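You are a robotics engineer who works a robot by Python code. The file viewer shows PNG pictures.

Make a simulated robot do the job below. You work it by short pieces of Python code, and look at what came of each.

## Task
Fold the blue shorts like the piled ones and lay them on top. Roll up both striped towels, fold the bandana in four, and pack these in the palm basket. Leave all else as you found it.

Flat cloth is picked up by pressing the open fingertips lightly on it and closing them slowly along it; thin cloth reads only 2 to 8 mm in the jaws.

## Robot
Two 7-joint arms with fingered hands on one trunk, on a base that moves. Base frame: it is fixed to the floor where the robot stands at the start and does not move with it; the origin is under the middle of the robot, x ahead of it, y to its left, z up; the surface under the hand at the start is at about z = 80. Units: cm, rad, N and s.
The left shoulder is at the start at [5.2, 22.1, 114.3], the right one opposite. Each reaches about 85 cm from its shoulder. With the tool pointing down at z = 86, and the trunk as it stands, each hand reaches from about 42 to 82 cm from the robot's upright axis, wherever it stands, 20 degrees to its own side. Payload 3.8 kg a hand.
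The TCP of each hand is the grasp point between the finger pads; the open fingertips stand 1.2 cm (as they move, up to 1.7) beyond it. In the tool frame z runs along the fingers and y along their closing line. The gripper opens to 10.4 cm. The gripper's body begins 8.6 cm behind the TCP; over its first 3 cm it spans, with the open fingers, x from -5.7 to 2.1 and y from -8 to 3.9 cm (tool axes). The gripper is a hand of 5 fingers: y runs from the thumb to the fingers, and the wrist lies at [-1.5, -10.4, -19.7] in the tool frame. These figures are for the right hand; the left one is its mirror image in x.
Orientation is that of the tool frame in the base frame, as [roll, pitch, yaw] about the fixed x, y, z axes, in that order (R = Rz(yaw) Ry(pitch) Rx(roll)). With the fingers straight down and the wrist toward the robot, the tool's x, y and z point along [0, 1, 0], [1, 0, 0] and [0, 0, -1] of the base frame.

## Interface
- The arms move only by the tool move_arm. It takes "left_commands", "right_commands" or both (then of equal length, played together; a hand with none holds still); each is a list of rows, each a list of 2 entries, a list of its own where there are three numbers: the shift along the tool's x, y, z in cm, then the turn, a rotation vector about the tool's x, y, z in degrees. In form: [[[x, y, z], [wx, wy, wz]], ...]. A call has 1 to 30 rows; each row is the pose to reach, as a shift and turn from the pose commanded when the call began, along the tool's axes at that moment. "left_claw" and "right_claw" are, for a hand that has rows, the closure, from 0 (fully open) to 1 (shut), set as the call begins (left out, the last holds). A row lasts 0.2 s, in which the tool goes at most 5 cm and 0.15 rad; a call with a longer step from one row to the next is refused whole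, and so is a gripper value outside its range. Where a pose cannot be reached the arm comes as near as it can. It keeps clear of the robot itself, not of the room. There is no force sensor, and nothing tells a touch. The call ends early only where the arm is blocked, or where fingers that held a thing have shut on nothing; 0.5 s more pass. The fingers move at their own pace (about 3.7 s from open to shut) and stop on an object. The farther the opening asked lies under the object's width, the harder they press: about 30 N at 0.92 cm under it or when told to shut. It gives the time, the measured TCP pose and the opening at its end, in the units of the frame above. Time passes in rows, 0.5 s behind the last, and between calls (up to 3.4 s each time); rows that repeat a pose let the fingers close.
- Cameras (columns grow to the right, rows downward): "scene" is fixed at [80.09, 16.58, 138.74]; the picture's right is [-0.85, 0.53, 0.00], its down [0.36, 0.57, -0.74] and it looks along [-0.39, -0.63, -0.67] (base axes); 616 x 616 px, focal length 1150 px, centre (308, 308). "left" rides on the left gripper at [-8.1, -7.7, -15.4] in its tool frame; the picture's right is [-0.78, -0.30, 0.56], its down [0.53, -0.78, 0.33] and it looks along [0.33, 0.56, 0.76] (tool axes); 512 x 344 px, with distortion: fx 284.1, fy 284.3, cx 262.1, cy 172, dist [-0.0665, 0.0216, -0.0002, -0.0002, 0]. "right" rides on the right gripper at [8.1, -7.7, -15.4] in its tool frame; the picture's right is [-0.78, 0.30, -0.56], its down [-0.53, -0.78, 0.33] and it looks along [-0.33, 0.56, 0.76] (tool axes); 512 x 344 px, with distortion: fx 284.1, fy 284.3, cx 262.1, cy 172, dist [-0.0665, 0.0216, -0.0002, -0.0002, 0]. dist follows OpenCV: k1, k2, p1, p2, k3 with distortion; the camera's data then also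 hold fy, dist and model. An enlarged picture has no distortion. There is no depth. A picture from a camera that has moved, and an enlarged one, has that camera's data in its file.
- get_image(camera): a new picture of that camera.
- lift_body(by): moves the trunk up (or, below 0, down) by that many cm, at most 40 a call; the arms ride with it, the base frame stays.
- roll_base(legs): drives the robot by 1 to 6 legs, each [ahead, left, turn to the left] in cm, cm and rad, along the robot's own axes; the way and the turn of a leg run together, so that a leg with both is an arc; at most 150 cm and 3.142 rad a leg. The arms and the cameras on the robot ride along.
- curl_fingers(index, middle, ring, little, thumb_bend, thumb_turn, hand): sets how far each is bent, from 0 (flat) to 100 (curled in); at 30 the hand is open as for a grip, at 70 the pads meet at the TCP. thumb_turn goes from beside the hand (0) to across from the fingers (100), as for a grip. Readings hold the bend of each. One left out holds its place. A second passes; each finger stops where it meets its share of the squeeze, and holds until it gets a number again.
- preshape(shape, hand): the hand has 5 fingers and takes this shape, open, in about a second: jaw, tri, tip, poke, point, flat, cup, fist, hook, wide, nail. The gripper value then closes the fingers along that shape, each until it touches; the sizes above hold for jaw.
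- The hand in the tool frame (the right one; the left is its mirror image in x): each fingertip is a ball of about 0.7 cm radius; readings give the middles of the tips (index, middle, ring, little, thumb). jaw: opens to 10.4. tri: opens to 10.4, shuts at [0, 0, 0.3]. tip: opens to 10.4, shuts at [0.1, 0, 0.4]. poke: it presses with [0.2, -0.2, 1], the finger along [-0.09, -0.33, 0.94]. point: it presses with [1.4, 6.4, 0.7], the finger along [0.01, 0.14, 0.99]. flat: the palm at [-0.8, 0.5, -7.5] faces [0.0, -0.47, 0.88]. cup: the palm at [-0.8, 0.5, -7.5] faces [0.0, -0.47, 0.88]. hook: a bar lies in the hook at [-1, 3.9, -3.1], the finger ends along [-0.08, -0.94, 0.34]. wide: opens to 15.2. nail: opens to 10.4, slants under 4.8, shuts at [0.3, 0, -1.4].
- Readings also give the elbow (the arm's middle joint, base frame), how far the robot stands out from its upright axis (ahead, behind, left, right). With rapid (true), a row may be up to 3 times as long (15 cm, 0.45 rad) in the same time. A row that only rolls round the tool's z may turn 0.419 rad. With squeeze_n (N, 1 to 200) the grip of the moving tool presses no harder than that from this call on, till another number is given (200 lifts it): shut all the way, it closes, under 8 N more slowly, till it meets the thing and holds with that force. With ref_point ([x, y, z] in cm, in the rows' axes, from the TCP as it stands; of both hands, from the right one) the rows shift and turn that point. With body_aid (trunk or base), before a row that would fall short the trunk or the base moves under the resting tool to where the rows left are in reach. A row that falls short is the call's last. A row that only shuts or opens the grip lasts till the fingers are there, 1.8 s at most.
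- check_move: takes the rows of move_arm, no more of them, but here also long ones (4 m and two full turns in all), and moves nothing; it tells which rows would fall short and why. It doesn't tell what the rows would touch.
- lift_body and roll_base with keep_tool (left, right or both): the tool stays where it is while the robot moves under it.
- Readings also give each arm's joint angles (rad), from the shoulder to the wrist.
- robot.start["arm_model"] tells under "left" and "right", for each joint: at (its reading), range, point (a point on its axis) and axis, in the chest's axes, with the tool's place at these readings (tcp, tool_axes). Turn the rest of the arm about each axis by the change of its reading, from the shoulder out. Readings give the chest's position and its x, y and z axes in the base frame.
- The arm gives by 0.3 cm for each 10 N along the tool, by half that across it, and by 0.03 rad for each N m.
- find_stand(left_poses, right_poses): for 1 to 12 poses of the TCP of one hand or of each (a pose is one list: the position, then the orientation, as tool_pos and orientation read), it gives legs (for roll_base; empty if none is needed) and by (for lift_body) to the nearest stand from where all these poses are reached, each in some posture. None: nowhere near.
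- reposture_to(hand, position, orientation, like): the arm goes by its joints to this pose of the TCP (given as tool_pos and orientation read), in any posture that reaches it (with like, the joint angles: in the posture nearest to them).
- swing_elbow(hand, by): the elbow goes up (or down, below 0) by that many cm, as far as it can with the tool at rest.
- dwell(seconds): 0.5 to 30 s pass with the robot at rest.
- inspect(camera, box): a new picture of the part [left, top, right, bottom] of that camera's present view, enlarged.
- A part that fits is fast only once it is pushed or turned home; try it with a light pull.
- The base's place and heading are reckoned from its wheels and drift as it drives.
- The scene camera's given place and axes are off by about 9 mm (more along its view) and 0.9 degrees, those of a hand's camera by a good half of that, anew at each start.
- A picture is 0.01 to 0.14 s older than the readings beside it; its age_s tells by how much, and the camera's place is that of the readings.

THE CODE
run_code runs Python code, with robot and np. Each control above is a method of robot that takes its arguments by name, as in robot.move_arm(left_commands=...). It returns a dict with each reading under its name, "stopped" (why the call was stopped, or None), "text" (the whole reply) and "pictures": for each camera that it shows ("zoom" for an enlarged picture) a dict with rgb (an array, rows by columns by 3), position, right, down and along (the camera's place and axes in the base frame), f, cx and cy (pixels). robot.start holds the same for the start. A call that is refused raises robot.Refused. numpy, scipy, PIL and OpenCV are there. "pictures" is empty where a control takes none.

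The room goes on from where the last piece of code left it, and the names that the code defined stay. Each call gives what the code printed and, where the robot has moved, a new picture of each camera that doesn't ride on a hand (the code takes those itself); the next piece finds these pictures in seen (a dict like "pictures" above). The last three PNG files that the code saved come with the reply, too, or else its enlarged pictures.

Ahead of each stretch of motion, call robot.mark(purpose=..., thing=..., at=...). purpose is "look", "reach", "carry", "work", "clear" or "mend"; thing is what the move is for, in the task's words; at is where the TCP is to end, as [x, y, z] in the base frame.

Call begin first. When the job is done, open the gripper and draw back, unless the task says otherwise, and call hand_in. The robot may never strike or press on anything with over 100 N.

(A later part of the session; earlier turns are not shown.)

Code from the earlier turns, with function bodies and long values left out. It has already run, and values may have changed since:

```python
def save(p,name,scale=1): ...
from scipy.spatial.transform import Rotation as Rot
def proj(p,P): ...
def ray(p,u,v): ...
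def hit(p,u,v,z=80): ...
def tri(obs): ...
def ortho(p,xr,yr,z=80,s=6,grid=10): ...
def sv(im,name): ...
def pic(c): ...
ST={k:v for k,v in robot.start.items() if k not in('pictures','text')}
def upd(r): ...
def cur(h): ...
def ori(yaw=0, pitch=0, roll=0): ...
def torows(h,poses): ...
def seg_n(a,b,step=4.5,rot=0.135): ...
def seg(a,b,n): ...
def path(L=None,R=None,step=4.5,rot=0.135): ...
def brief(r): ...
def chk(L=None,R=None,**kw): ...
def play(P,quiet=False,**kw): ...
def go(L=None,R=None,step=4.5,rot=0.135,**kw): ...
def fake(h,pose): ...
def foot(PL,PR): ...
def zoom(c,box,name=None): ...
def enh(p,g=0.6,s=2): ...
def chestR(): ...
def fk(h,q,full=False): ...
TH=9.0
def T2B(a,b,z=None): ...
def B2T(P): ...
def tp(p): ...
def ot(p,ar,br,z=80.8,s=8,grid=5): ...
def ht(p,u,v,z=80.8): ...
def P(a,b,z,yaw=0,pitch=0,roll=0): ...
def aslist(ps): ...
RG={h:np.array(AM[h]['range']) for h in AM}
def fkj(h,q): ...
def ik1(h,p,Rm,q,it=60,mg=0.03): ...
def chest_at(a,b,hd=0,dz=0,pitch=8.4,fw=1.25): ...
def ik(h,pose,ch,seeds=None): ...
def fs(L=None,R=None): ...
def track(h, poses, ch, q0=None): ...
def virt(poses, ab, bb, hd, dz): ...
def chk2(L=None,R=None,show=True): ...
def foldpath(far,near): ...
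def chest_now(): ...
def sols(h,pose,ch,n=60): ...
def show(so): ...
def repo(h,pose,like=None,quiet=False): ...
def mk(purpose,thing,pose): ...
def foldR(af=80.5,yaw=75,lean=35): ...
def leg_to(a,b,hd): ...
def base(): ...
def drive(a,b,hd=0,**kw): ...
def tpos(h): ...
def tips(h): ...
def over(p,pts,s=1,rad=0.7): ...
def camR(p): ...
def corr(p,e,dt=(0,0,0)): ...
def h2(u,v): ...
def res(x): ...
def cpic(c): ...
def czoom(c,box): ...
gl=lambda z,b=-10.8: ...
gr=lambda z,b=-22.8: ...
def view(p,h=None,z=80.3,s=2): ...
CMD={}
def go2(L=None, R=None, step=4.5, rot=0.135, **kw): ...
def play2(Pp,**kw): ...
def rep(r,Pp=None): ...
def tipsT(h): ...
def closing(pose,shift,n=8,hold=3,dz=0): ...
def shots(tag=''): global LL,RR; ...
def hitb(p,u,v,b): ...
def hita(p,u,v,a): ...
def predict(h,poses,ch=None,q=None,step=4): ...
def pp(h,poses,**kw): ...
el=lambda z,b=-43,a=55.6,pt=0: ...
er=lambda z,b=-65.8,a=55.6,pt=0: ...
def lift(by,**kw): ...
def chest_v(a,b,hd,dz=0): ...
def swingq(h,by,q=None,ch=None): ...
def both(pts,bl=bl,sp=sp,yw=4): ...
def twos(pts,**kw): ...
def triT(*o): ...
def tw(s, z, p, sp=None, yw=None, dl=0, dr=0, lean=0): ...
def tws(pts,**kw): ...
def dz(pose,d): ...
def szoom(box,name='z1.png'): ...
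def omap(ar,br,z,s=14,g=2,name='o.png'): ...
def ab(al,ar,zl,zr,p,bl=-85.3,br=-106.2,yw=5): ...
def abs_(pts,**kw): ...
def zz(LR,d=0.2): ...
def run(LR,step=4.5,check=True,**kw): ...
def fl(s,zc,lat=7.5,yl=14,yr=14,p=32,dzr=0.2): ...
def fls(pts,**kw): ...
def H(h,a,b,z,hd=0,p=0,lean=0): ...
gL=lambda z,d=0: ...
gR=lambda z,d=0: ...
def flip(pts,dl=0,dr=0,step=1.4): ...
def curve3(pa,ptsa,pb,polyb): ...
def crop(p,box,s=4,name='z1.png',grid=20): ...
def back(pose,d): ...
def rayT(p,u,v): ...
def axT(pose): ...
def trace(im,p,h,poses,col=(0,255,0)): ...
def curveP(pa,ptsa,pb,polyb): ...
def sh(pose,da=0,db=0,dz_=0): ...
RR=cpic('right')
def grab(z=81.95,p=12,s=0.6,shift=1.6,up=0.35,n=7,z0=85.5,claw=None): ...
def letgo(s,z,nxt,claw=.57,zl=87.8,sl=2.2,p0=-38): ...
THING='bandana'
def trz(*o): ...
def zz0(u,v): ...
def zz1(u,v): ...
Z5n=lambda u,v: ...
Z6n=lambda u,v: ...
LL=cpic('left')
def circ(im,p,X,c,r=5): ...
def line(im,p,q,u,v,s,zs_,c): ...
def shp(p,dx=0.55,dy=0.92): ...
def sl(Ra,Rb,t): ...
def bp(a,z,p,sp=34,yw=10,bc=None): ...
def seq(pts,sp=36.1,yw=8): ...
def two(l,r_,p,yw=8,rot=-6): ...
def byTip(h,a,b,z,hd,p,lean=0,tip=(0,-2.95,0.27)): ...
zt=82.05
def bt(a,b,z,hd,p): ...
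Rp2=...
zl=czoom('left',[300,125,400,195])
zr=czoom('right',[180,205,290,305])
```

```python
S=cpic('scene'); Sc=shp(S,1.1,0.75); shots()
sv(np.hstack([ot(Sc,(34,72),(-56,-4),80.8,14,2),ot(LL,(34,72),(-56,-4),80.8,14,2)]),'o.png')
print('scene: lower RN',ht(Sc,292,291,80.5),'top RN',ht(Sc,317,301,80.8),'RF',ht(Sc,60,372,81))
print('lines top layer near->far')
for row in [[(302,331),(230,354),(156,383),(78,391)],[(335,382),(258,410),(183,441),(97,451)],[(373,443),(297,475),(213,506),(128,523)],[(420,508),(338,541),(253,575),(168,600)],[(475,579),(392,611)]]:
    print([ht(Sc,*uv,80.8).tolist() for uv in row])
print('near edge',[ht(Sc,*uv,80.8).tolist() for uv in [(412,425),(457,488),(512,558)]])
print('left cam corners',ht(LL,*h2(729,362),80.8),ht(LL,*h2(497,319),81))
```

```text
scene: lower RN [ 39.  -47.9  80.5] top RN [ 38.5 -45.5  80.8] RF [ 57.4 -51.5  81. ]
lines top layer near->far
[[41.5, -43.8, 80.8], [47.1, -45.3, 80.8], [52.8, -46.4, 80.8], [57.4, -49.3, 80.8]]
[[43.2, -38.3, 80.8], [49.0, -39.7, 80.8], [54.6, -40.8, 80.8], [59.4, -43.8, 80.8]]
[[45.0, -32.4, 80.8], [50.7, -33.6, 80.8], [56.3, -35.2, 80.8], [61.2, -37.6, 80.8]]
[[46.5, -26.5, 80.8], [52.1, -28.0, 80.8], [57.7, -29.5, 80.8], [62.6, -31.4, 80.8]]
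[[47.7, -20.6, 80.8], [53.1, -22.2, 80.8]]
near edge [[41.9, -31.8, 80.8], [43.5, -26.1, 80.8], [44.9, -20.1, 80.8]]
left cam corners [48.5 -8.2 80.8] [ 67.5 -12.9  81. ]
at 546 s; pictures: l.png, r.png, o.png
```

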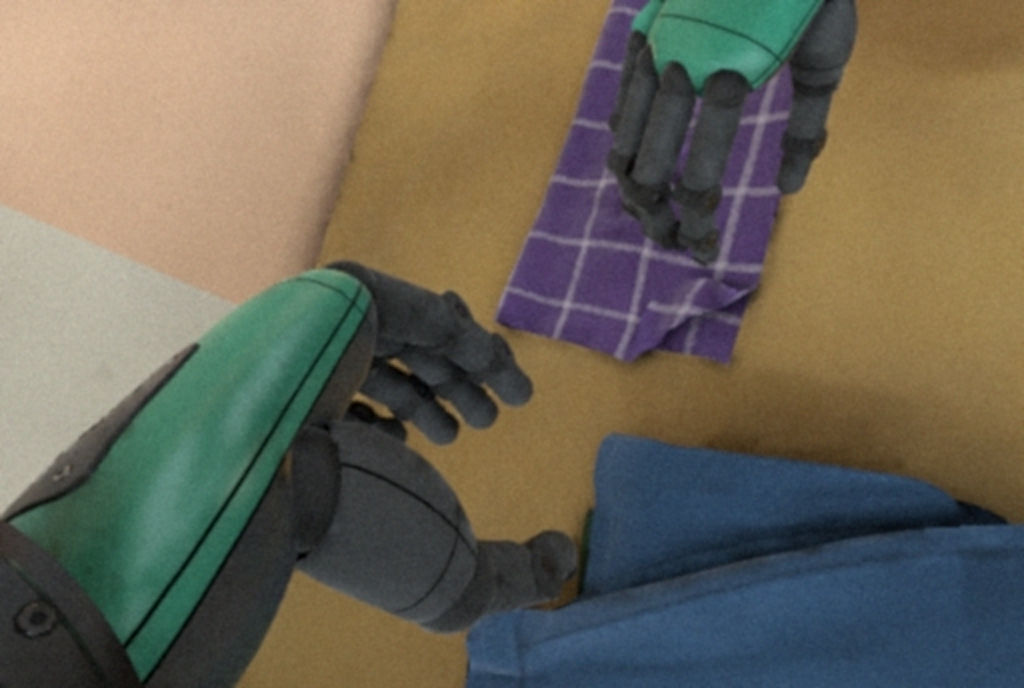

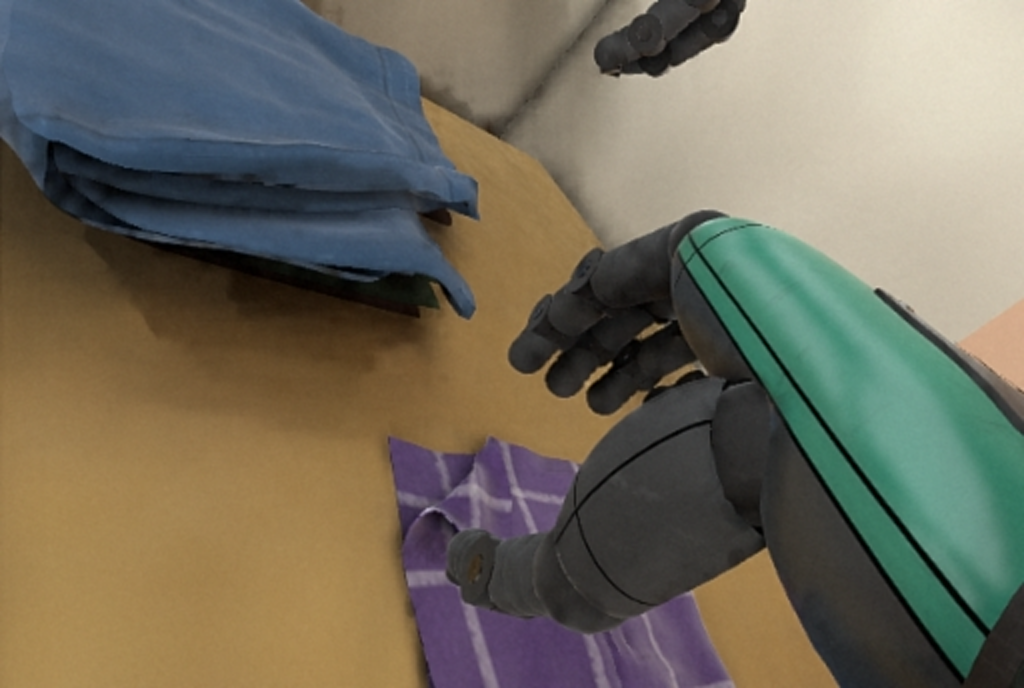

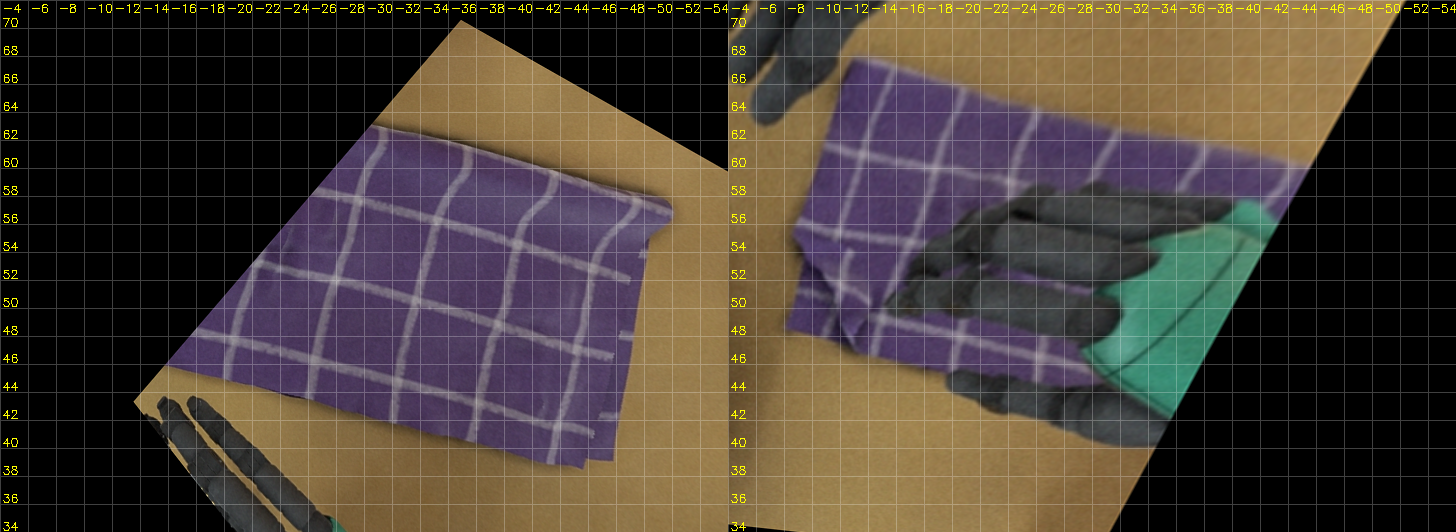

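```python
def pair(a,b,z,psi,far='right',rx=15,ln=0,sp=13.8,tilt=0,dzr=0.25):
    u=np.array([np.cos(np.radians(psi)),np.sin(np.radians(psi))]); out={}
    Rl=Rot.from_euler('z',TH+psi,degrees=True)
    Rt=Rl*Rot.from_euler('x',tilt,degrees=True)*Rot.from_euler('y',-ln,degrees=True)*Rl.inv()
    for h,sg in(('left',-1),('right',1)):
        q=np.array([a,b])+u*sp/2*(1 if h==far else -1)
        P,R=H(h,q[0],q[1],z+(dzr if h=='right' else 0),psi+sg*(90-rx),0)
        out[h]=(P,Rt*R)
    return out['left'],out['right']
for far in('right','left'):
    o=[pair(52.7,-29.35,z,-13.9,far,ln=ln) for z,ln in((92,0),(81.4,0),(100,10),(112,20))]
    print(far); chk2([x[0] for x in o],[x[1] for x in o])
    for k,h in enumerate(('left','right')):
        for q,e,ok in predict(h,[x[k] for x in o]): print('  ',h,np.round(q,2),np.round(e),ok)
print(RG['left'].round(2).tolist())
```

```text
right
every row is in reach
   left [ 1.13  0.54 -0.95  1.57  1.51 -1.36 -0.73] [ 23.   4. 104.] True
   left [ 0.99  0.51 -1.01  1.45  1.44 -1.2  -0.88] [ 22.   3. 101.] True
   left [ 1.2   0.6  -0.87  1.74  1.49 -1.36 -0.66] [ 23.   6. 106.] True
   left [ 1.38  0.59 -0.77  1.79  1.52 -1.42 -0.6 ] [ 25.   6. 111.] True
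   right [ 1.38  0.28 -1.12  1.02  1.4  -1.12 -0.46] [ 28. -59. 109.] True
   right [ 1.24  0.21 -1.15  0.87  1.39 -0.95 -0.61] [ 27. -57. 105.] True
   right [ 1.47  0.36 -1.13  1.25  1.29 -1.13 -0.33] [ 28. -61. 112.] True
   right [ 1.65  0.36 -1.09  1.31  1.25 -1.23 -0.28] [ 28. -61. 117.] True
left
left hand would fall short: row 2 (row 2: the arm is stretched; short by 4.7 cm and 0.0 rad; another posture of the arm reaches the last pose; with body_aid the robot looks for a place from which the rows are in reach)
   left [ 1.48 -0.   -0.95  0.44  1.52 -1.39 -1.24] [ 29. -11. 112.] True
   left [ 1.32 -0.01 -0.98  0.4   1.52 -1.24 -1.36] [ 28. -12. 107.] False
   left [ 1.46  0.21 -0.94  0.91  1.51 -1.35 -1.04] [ 29.  -5. 111.] True
   left [ 1.59  0.26 -0.88  1.05  1.5  -1.37 -0.97] [ 29.  -4. 115.] True
   right [ 1.21  0.49 -1.13  1.72  1.16 -1.17  0.01] [ 25. -65. 105.] True
   right [ 1.06  0.48 -1.21  1.61  1.06 -0.97 -0.06] [ 23. -64. 101.] True
   right [ 1.33  0.5  -1.09  1.85  1.09 -1.27  0.09] [ 26. -65. 108.] True
   right [ 1.55  0.45 -1.01  1.86  1.11 -1.43  0.11] [ 28. -63. 114.] True
[[-1.15, 2.97], [-0.4, 2.57], [-2.57, 2.57], [0.03, 2.51], [-2.86, 2.86], [-2.01, 2.01], [-3.0, 3.0]]
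at 546 s; pictures: scene
```

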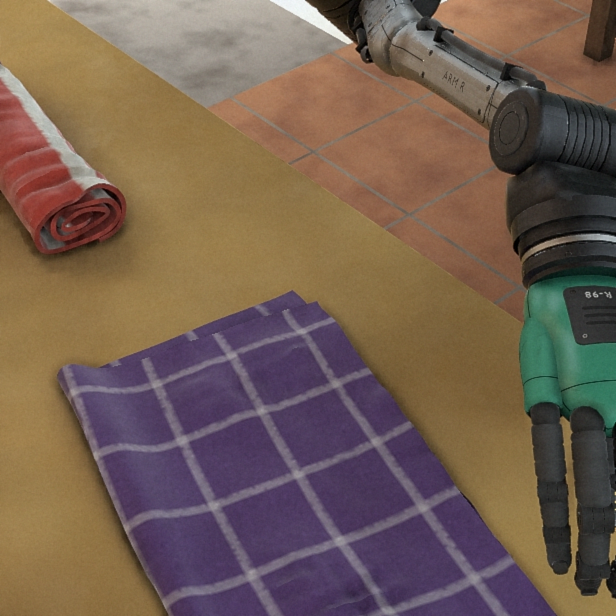

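```python
o=[pair(52.7,-29.35,z,-13.9,'right',ln=ln) for z,ln in((92,0),(81.4,0),(112,20))]
q0={h:predict(h,[x[k] for x in o])[-1][0] for k,h in enumerate(('left','right'))}
for ba,bb,dzc in [(3.5,-130,0),(3.5,-124,0),(3.5,-136,0)]:
    ch=chest_v(ba,bb,0,dzc); print('base',ba,bb)
    o=[pair(65,b,z,-3,'right',rx=20,ln=25) for b,z in((-124,110),(-124,100),(-144,84),(-146,100),(-126,84))]
    for k,h in enumerate(('left','right')):
        print('  ',h,[(float(q[3]),e.astype(int).tolist(),bool(ok)) for q,e,ok in predict(h,[x[k] for x in o],ch=ch,q=q0[h])])
print([k for k in ST if 'stand' in k or 'out' in k], [ST[k] for k in ST if 'stand' in k or 'out' in k])
```

```text
base 3.5 -130
   left [(1.87, [31, -91, 110], True), (1.92, [28, -90, 105], True), (1.48, [31, -105, 99], True), (1.56, [35, -107, 105], True), (1.78, [26, -91, 100], True)]
   right [(1.03, [37, -154, 116], True), (1.1, [37, -156, 111], True), (1.16, [31, -166, 104], True), (1.29, [31, -169, 110], True), (0.99, [35, -156, 105], True)]
base 3.5 -124
   left [(1.82, [34, -89, 110], True), (1.87, [31, -87, 105], True), (1.3, [32, -104, 100], True), (1.36, [36, -106, 107], True), (1.72, [28, -89, 100], True)]
   right [(1.15, [37, -153, 115], True), (1.22, [36, -154, 111], True), (1.12, [29, -162, 104], True), (1.24, [30, -165, 110], True), (1.1, [33, -154, 104], True)]
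base 3.5 -136
   left [(1.88, [28, -94, 109], True), (1.93, [25, -92, 106], True), (1.62, [29, -106, 98], True), (1.71, [34, -108, 104], True), (1.81, [23, -94, 100], True)]
   right [(0.84, [37, -155, 118], True), (0.93, [37, -156, 112], True), (1.15, [32, -170, 104], True), (1.3, [33, -172, 111], True), (0.81, [35, -156, 106], True)]
['stands out', "left joints allow a turn about the tool's z of", "right joints allow a turn about the tool's z of"] [[61.0, 35.0, 54.0, 34.0], [1.222, -3.84], [1.222, -3.142]]
at 546 s; pictures: none, as the robot has not moved
```

```python
PC=(52.7,-29.35,-13.9)
l1,r1=pair(PC[0],PC[1],86,PC[2])
Lw=[H('left',47,-14,94.5,-78,0),l1]; Rw=[H('right',55,-26,91,57,9),r1]
mk('reach',THING,dz(l1,-4.6))
r=run((Lw,Rw),step=[3.2,2.4],left_claw=.49,right_claw=.51)
shots(); sv(view(LL,'left',80.8),'l.png'); sv(view(RR,'right',80.8),'r.png'); print(tipsT('left'),tipsT('right'))
```

```text
t 549.6
  left [ 45.98 -27.6   86.01] err [-0.02  0.09  0.01] 0.2deg w 5.13 elbowT [ 22.   4. 102.] bend [50.0, 49.0, 50.0, 50.0, 51.0, 100.0]
  right [ 59.36 -30.94  86.22] err [-0.04  0.07 -0.03] 0.3deg w 5.07 elbowT [ 27. -57. 106.] bend [51.0, 51.0, 50.0, 50.0, 50.0, 100.0]
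[[ 45.41 -30.92  85.66]
 [ 47.22 -31.01  85.54]
 [ 48.84 -30.94  86.  ]
 [ 50.24 -31.18  87.19]
 [ 45.99 -24.23  85.71]] [[ 60.34 -27.89  85.84]
 [ 61.87 -28.67  85.81]
 [ 63.27 -29.31  86.04]
 [ 64.78 -29.91  87.43]
 [ 57.78 -33.79  85.95]]
at 550 s; pictures: scene, l.png, r.png
```

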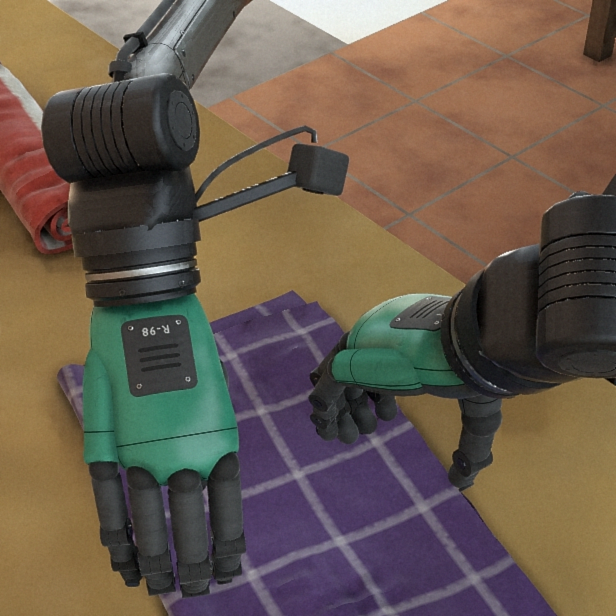

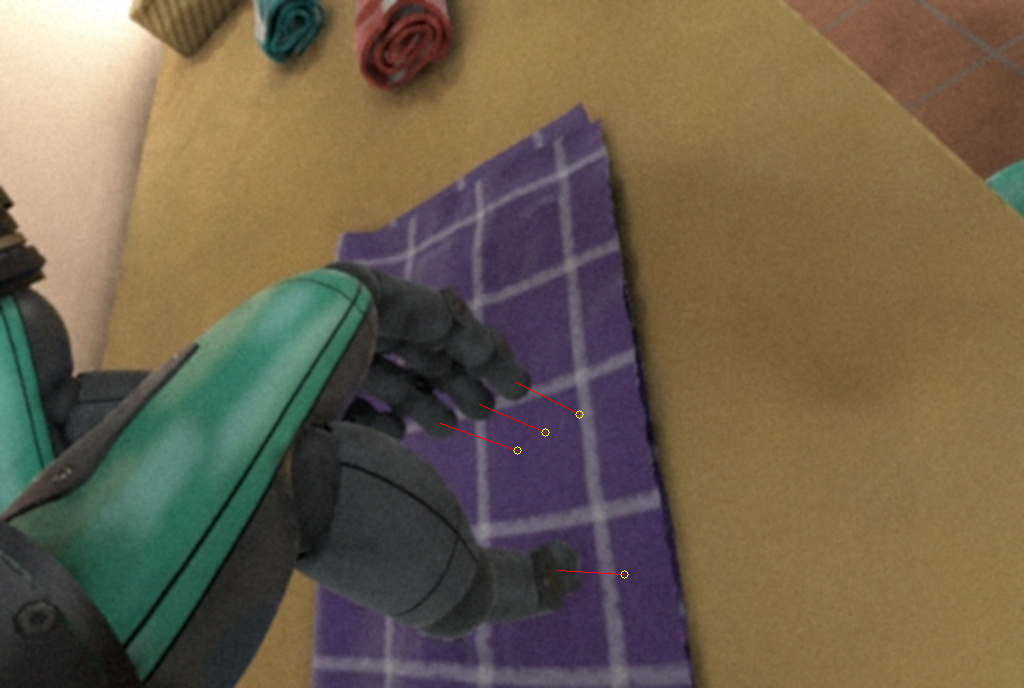

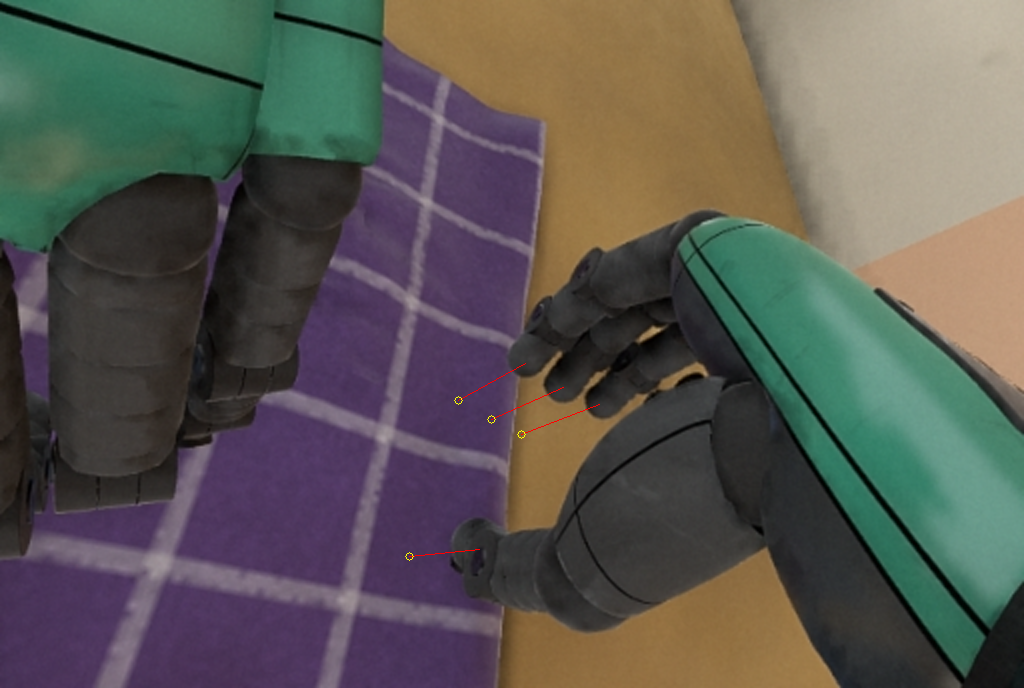

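```python
l2,r2=pair(PC[0]+0.1,PC[1],81.4,PC[2],sp=13.6)
mk('reach',THING,l2)
run(([dz(l2,0.9),l2],[dz(r2,0.9),r2]),step=[1.6,0.5])
r=play2({'left':closing(l2,0,8,4,0.3),'right':closing(r2,0,8,4,0.3)},left_claw=1,right_claw=1)
shots(); print(tipsT('left'),tipsT('right'))
```

```text
t 551.0
  left [ 46.26 -27.6   81.49] err [0.06 0.12 0.09] 0.2deg w 5.13 elbowT [ 22.   3. 100.] bend [50.0, 49.0, 50.0, 50.0, 51.0, 100.0]
  right [ 59.32 -30.94  81.68] err [-0.08  0.04  0.03] 0.3deg w 5.08 elbowT [ 27. -56. 104.] bend [51.0, 51.0, 50.0, 50.0, 50.0, 100.0]
t 556.1
  left [ 46.22 -27.61  81.7 ] err [0.02 0.11 0.  ] 0.2deg w 0.0 elbowT [ 22.   3. 101.] bend [69.0, 71.0, 71.0, 72.0, 70.0, 100.0]
  right [ 59.22 -30.87  81.93] err [-0.18  0.11 -0.02] 0.3deg w 0.0 elbowT [ 27. -56. 104.] bend [69.0, 70.0, 72.0, 72.0, 70.0, 100.0]
[[ 45.7  -27.98  81.25]
 [ 47.55 -27.89  81.3 ]
 [ 49.01 -27.73  81.66]
 [ 50.57 -27.76  82.98]
 [ 46.39 -26.56  81.33]] [[ 58.81 -30.18  81.37]
 [ 60.29 -30.94  81.43]
 [ 61.61 -32.21  81.94]
 [ 63.   -32.67  83.15]
 [ 58.77 -31.72  81.52]]
at 556 s; pictures: scene, l.png, r.png
```

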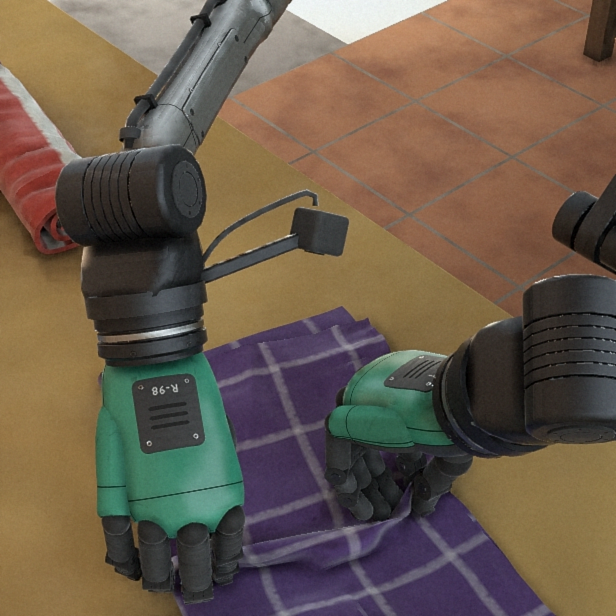

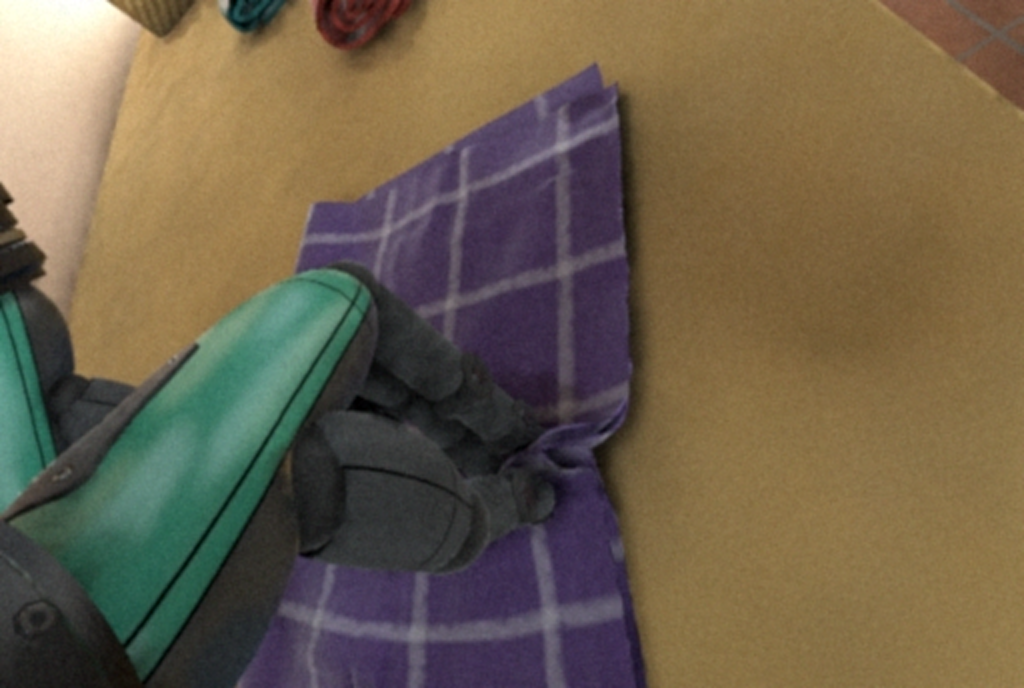

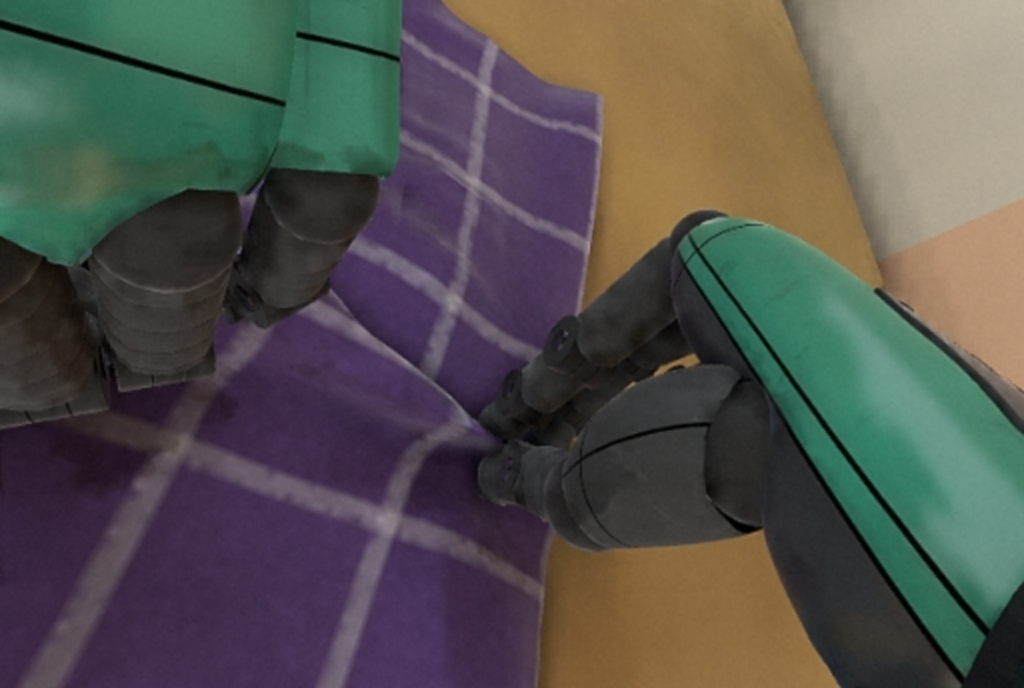

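```python
zl=czoom('left',[230,185,340,275]); sv(enh(zl,0.55,2),'z3.png')
zr=czoom('right',[200,175,300,265]); sv(enh(zr,0.5,2),'z2.png')
zs=szoom([280,430,480,616],'z1.png')
```

```text
at 556 s; pictures: z3.png, z2.png, z1.png
```

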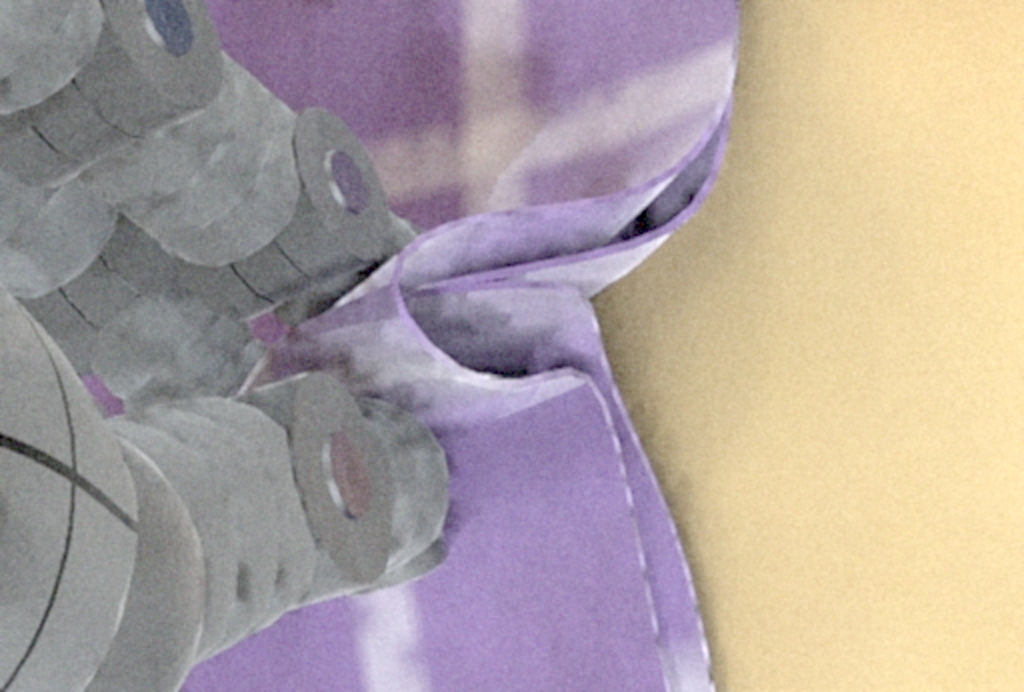

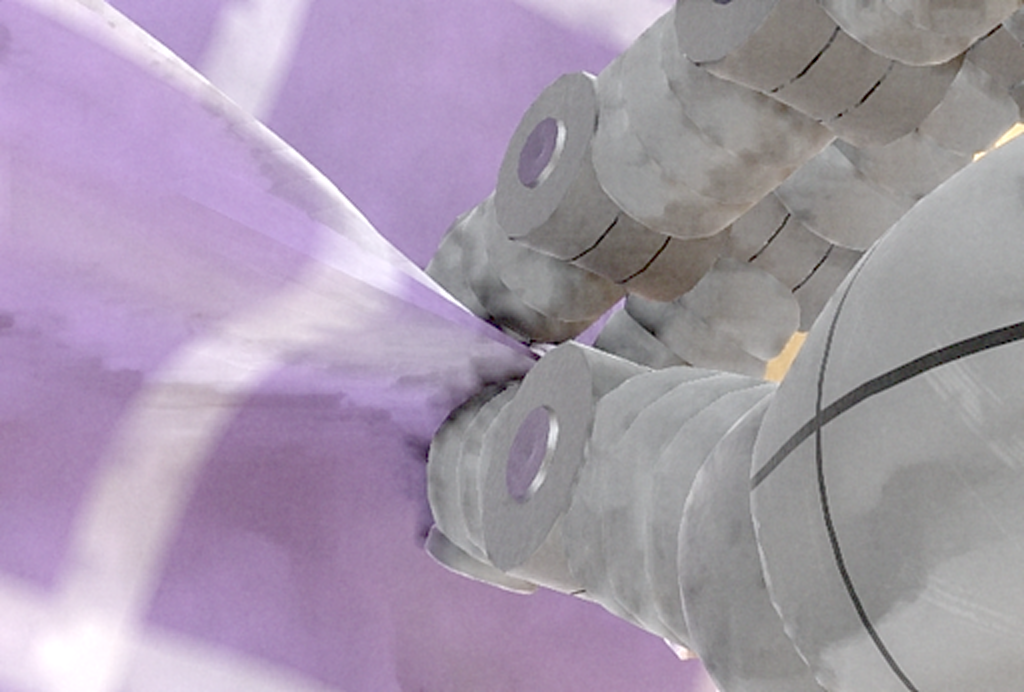

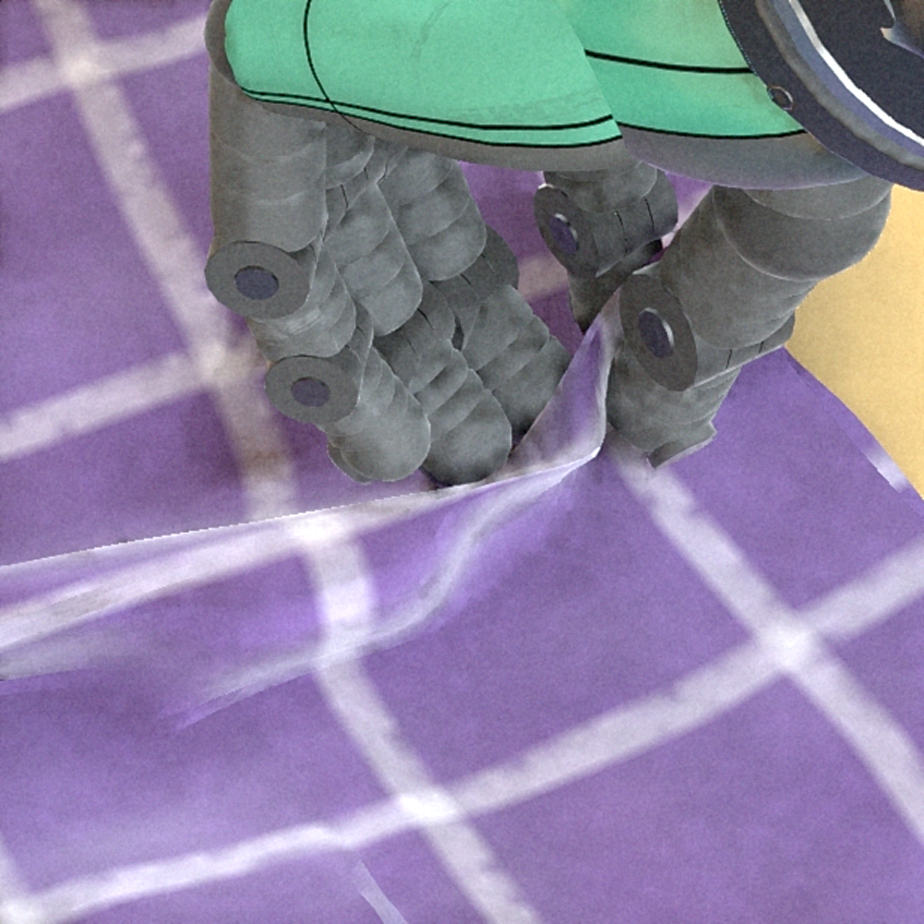

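```python
o=[pair(PC[0]+0.1,PC[1],z,PC[2],sp=13.7,ln=ln,rx=rx) for z,ln,rx in((85,0,15),(96,4,16),(101,7,17),(106,10,18))]
LR=([x[0] for x in o],[x[1] for x in o])
mk('work',THING,LR[0][-1])
r=run(LR,step=[0.9,1.9,1.0,1.4])
shots()
```

```text
t 560.4
  left [ 46.19 -27.65 106.04] err [0.04 0.06 0.04] 0.3deg w 0.0 elbowT [ 25.   5. 109.] bend [69.0, 71.0, 71.0, 72.0, 70.0, 100.0]
  right [ 59.32 -30.86 106.29] err [-0.13  0.14  0.04] 0.2deg w 0.0 elbowT [ 29. -60. 114.] bend [69.0, 70.0, 72.0, 72.0, 70.0, 100.0]
at 561 s; pictures: scene, l.png, r.png
```

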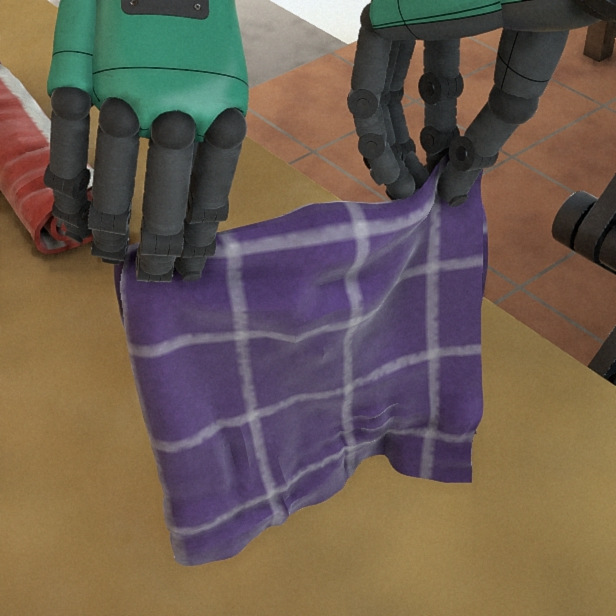

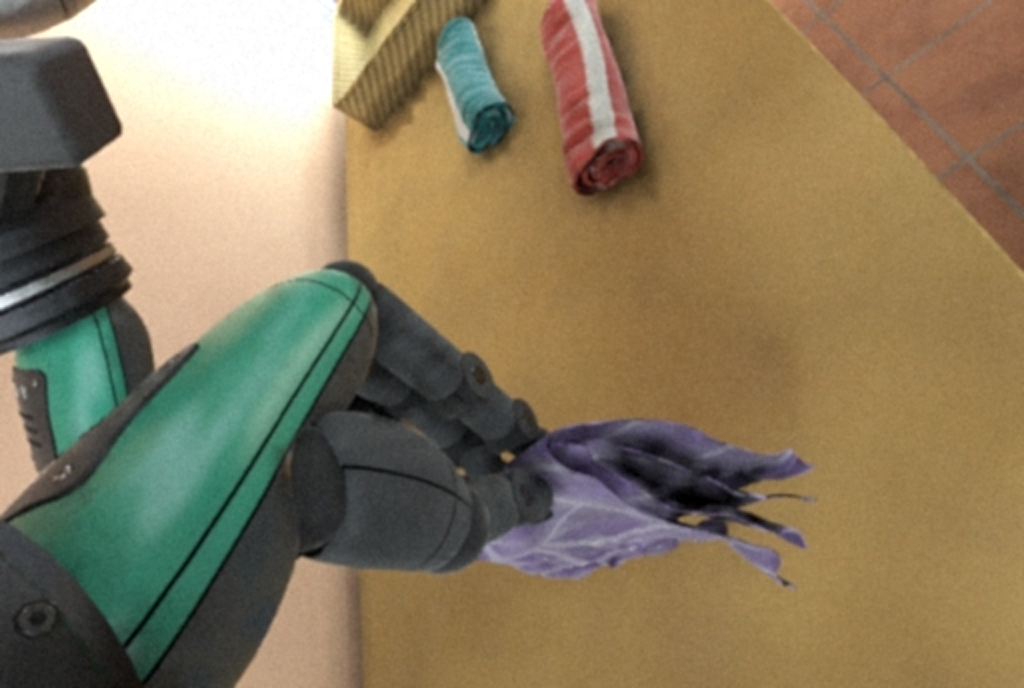

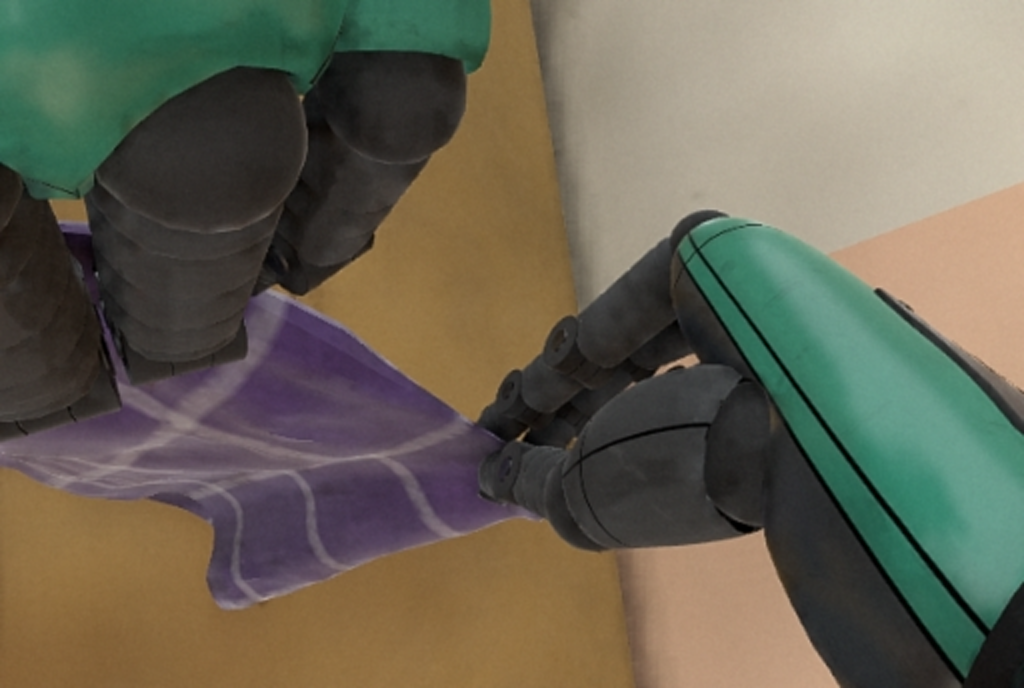

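```python
l,r_=pair(55,PC[1],112,-5,sp=13.7,ln=20,rx=20)
mk('carry',THING,l)
r=run(([l],[r_]),step=1.5,rot=0.05)
shots()
import glob,os
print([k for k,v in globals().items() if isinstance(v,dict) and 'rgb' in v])
```

```text
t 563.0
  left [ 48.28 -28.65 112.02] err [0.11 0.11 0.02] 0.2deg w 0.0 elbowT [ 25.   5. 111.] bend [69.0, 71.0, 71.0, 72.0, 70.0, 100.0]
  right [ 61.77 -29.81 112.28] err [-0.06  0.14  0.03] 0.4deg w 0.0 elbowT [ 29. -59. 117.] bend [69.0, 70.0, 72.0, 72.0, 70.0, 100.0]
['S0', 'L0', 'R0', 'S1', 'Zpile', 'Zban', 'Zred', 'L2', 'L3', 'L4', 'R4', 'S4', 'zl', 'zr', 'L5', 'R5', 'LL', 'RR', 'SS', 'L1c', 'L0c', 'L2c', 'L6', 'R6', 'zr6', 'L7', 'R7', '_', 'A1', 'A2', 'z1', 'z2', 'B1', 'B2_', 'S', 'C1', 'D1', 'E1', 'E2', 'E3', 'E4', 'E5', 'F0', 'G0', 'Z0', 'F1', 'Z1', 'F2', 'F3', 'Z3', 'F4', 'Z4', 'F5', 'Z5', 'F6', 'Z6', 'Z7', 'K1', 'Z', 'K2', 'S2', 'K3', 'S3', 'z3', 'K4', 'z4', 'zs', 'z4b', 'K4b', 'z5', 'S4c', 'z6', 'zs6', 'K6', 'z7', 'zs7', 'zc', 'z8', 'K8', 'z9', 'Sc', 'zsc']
at 564 s; pictures: scene, l.png, r.png
```

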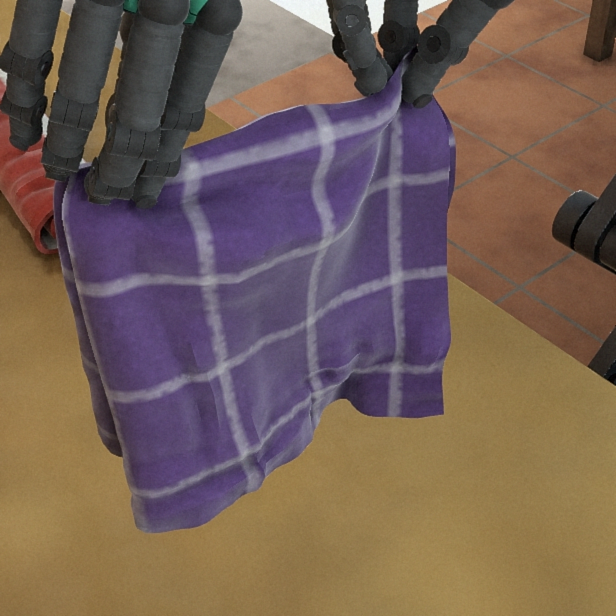

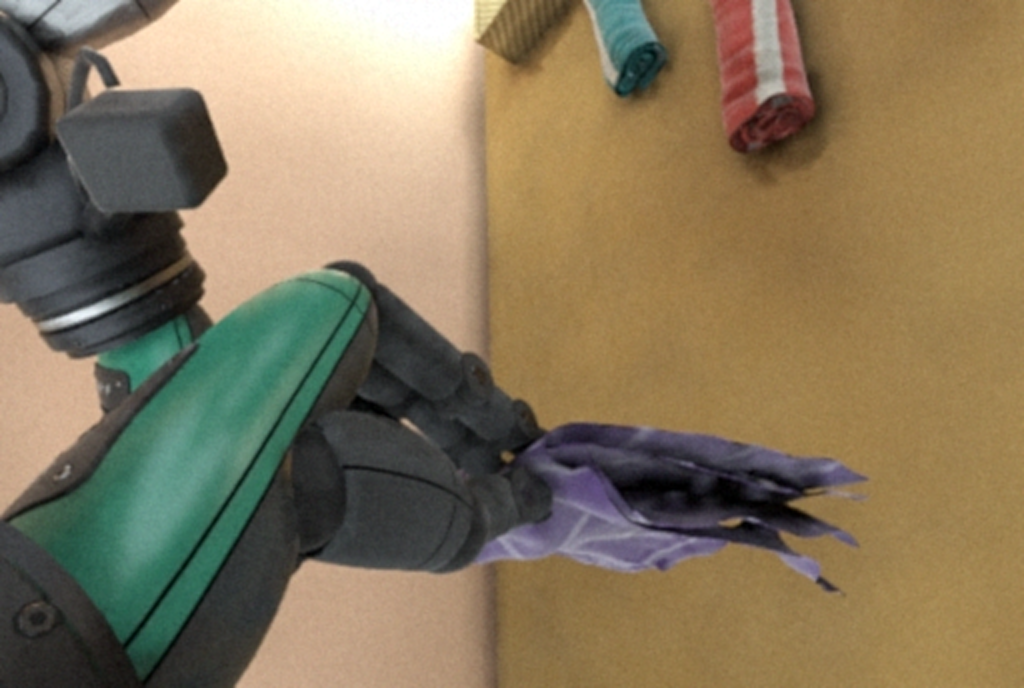

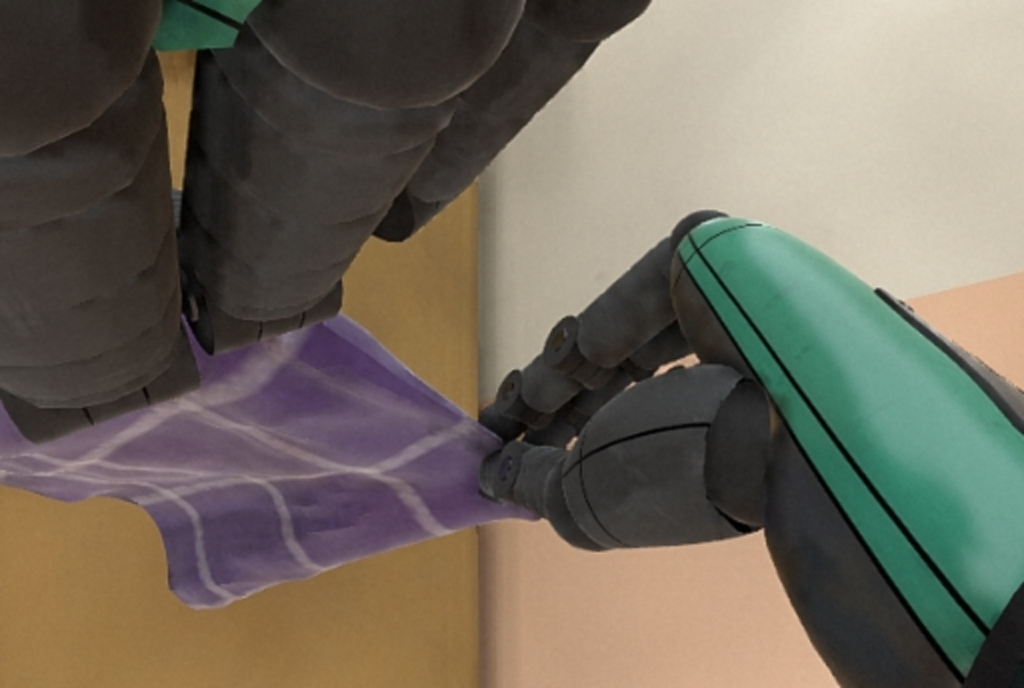

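```python
out=[]
for k,v in list(globals().items()):
    if isinstance(v,dict) and 'rgb' in v and 'position' in v and v['rgb'].shape[1]==512:
        try:
            u=proj(v,T2B(15,-150,40)); u2=proj(v,T2B(60,-135,85))
            ins=lambda u:np.isfinite(u).all() and 0<u[0]<512 and 0<u[1]<344
            if ins(u) or ins(u2): print(k,B2T(v['position']).round(),ins(u),ins(u2)); out.append(k)
        except Exception as e: pass
ims=[enh(globals()[k],0.8,1)[:344] for k in out[:6]]
while len(ims)%3: ims.append(np.zeros_like(ims[0]))
sv(np.vstack([np.hstack(ims[i:i+3]) for i in range(0,len(ims),3)]),'o.png')
cam=RR['position']; P,R=cur('left'); print('right cam in left tool frame',R.inv().apply(cam-P).round(1))
```

```text
Zred [ 38. -55. 142.] False True
R6 [  32. -101.  125.] False True
zr6 [  32. -101.  125.] False True
R7 [  32. -101.  112.] False True
A1 [  40. -120.  114.] False True
A2 [  34. -132.  114.] False True
B1 [  53. -128.  109.] True True
B2_ [  30. -157.  111.] False True
right cam in left tool frame [  1.5   5.2 -10.4]
at 564 s; pictures: o.png
```

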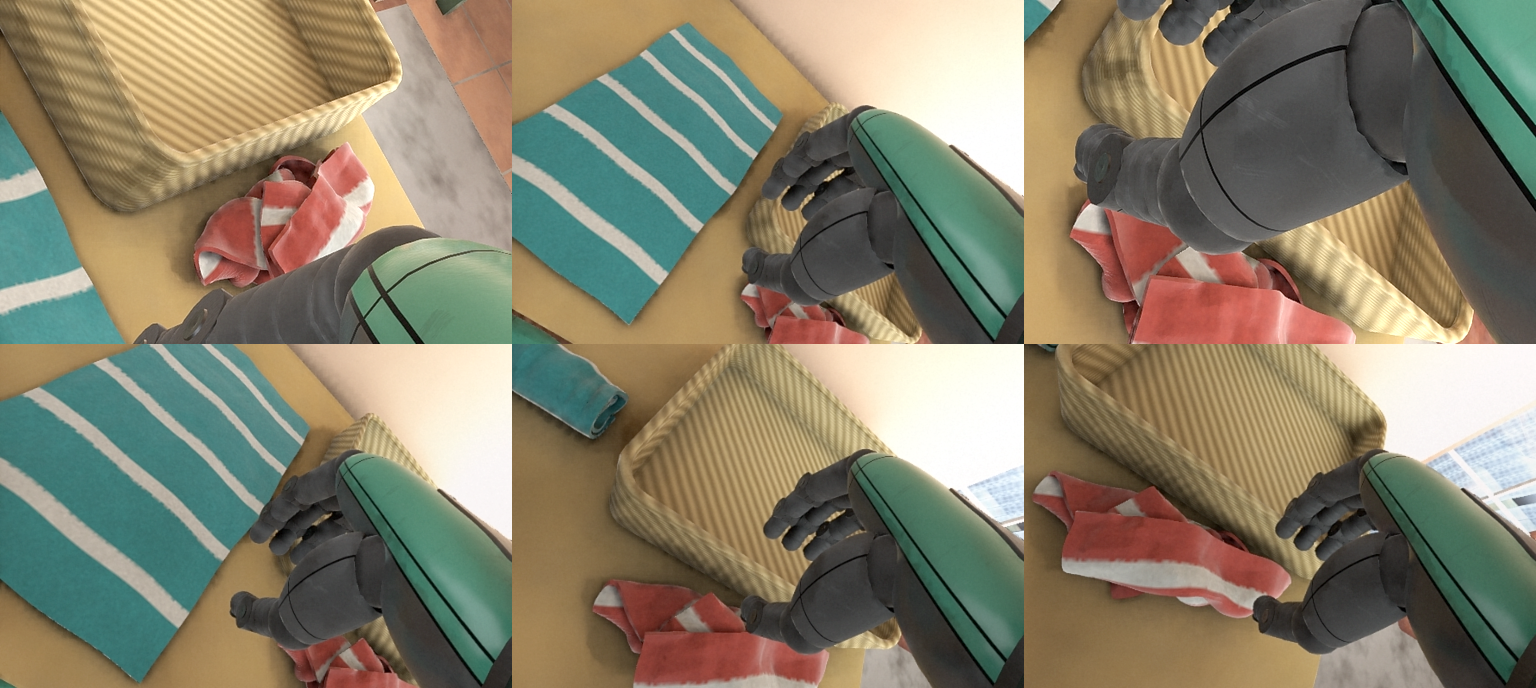

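```python
mk('carry',THING,T2B(62,-122,112))
r=drive(2.5,-123,0); CMD.clear(); rep(r)
shots()
```

```text
leg [  6.83 -91.99  -0.  ] -> base (np.float64(3.0), np.float64(-123.19), np.float64(-0.35)) t 569.0 stopped None
t 569.0
  left [  55.61 -121.07  111.95]  w 0.0 elbowT [ 33. -87. 111.] bend [69.0, 71.0, 71.0, 72.0, 70.0, 100.0]
  right [  69.14 -122.31  112.25]  w 0.0 elbowT [  36. -151.  117.] bend [69.0, 70.0, 72.0, 72.0, 70.0, 100.0]
at 570 s; pictures: scene, l.png, r.png
```

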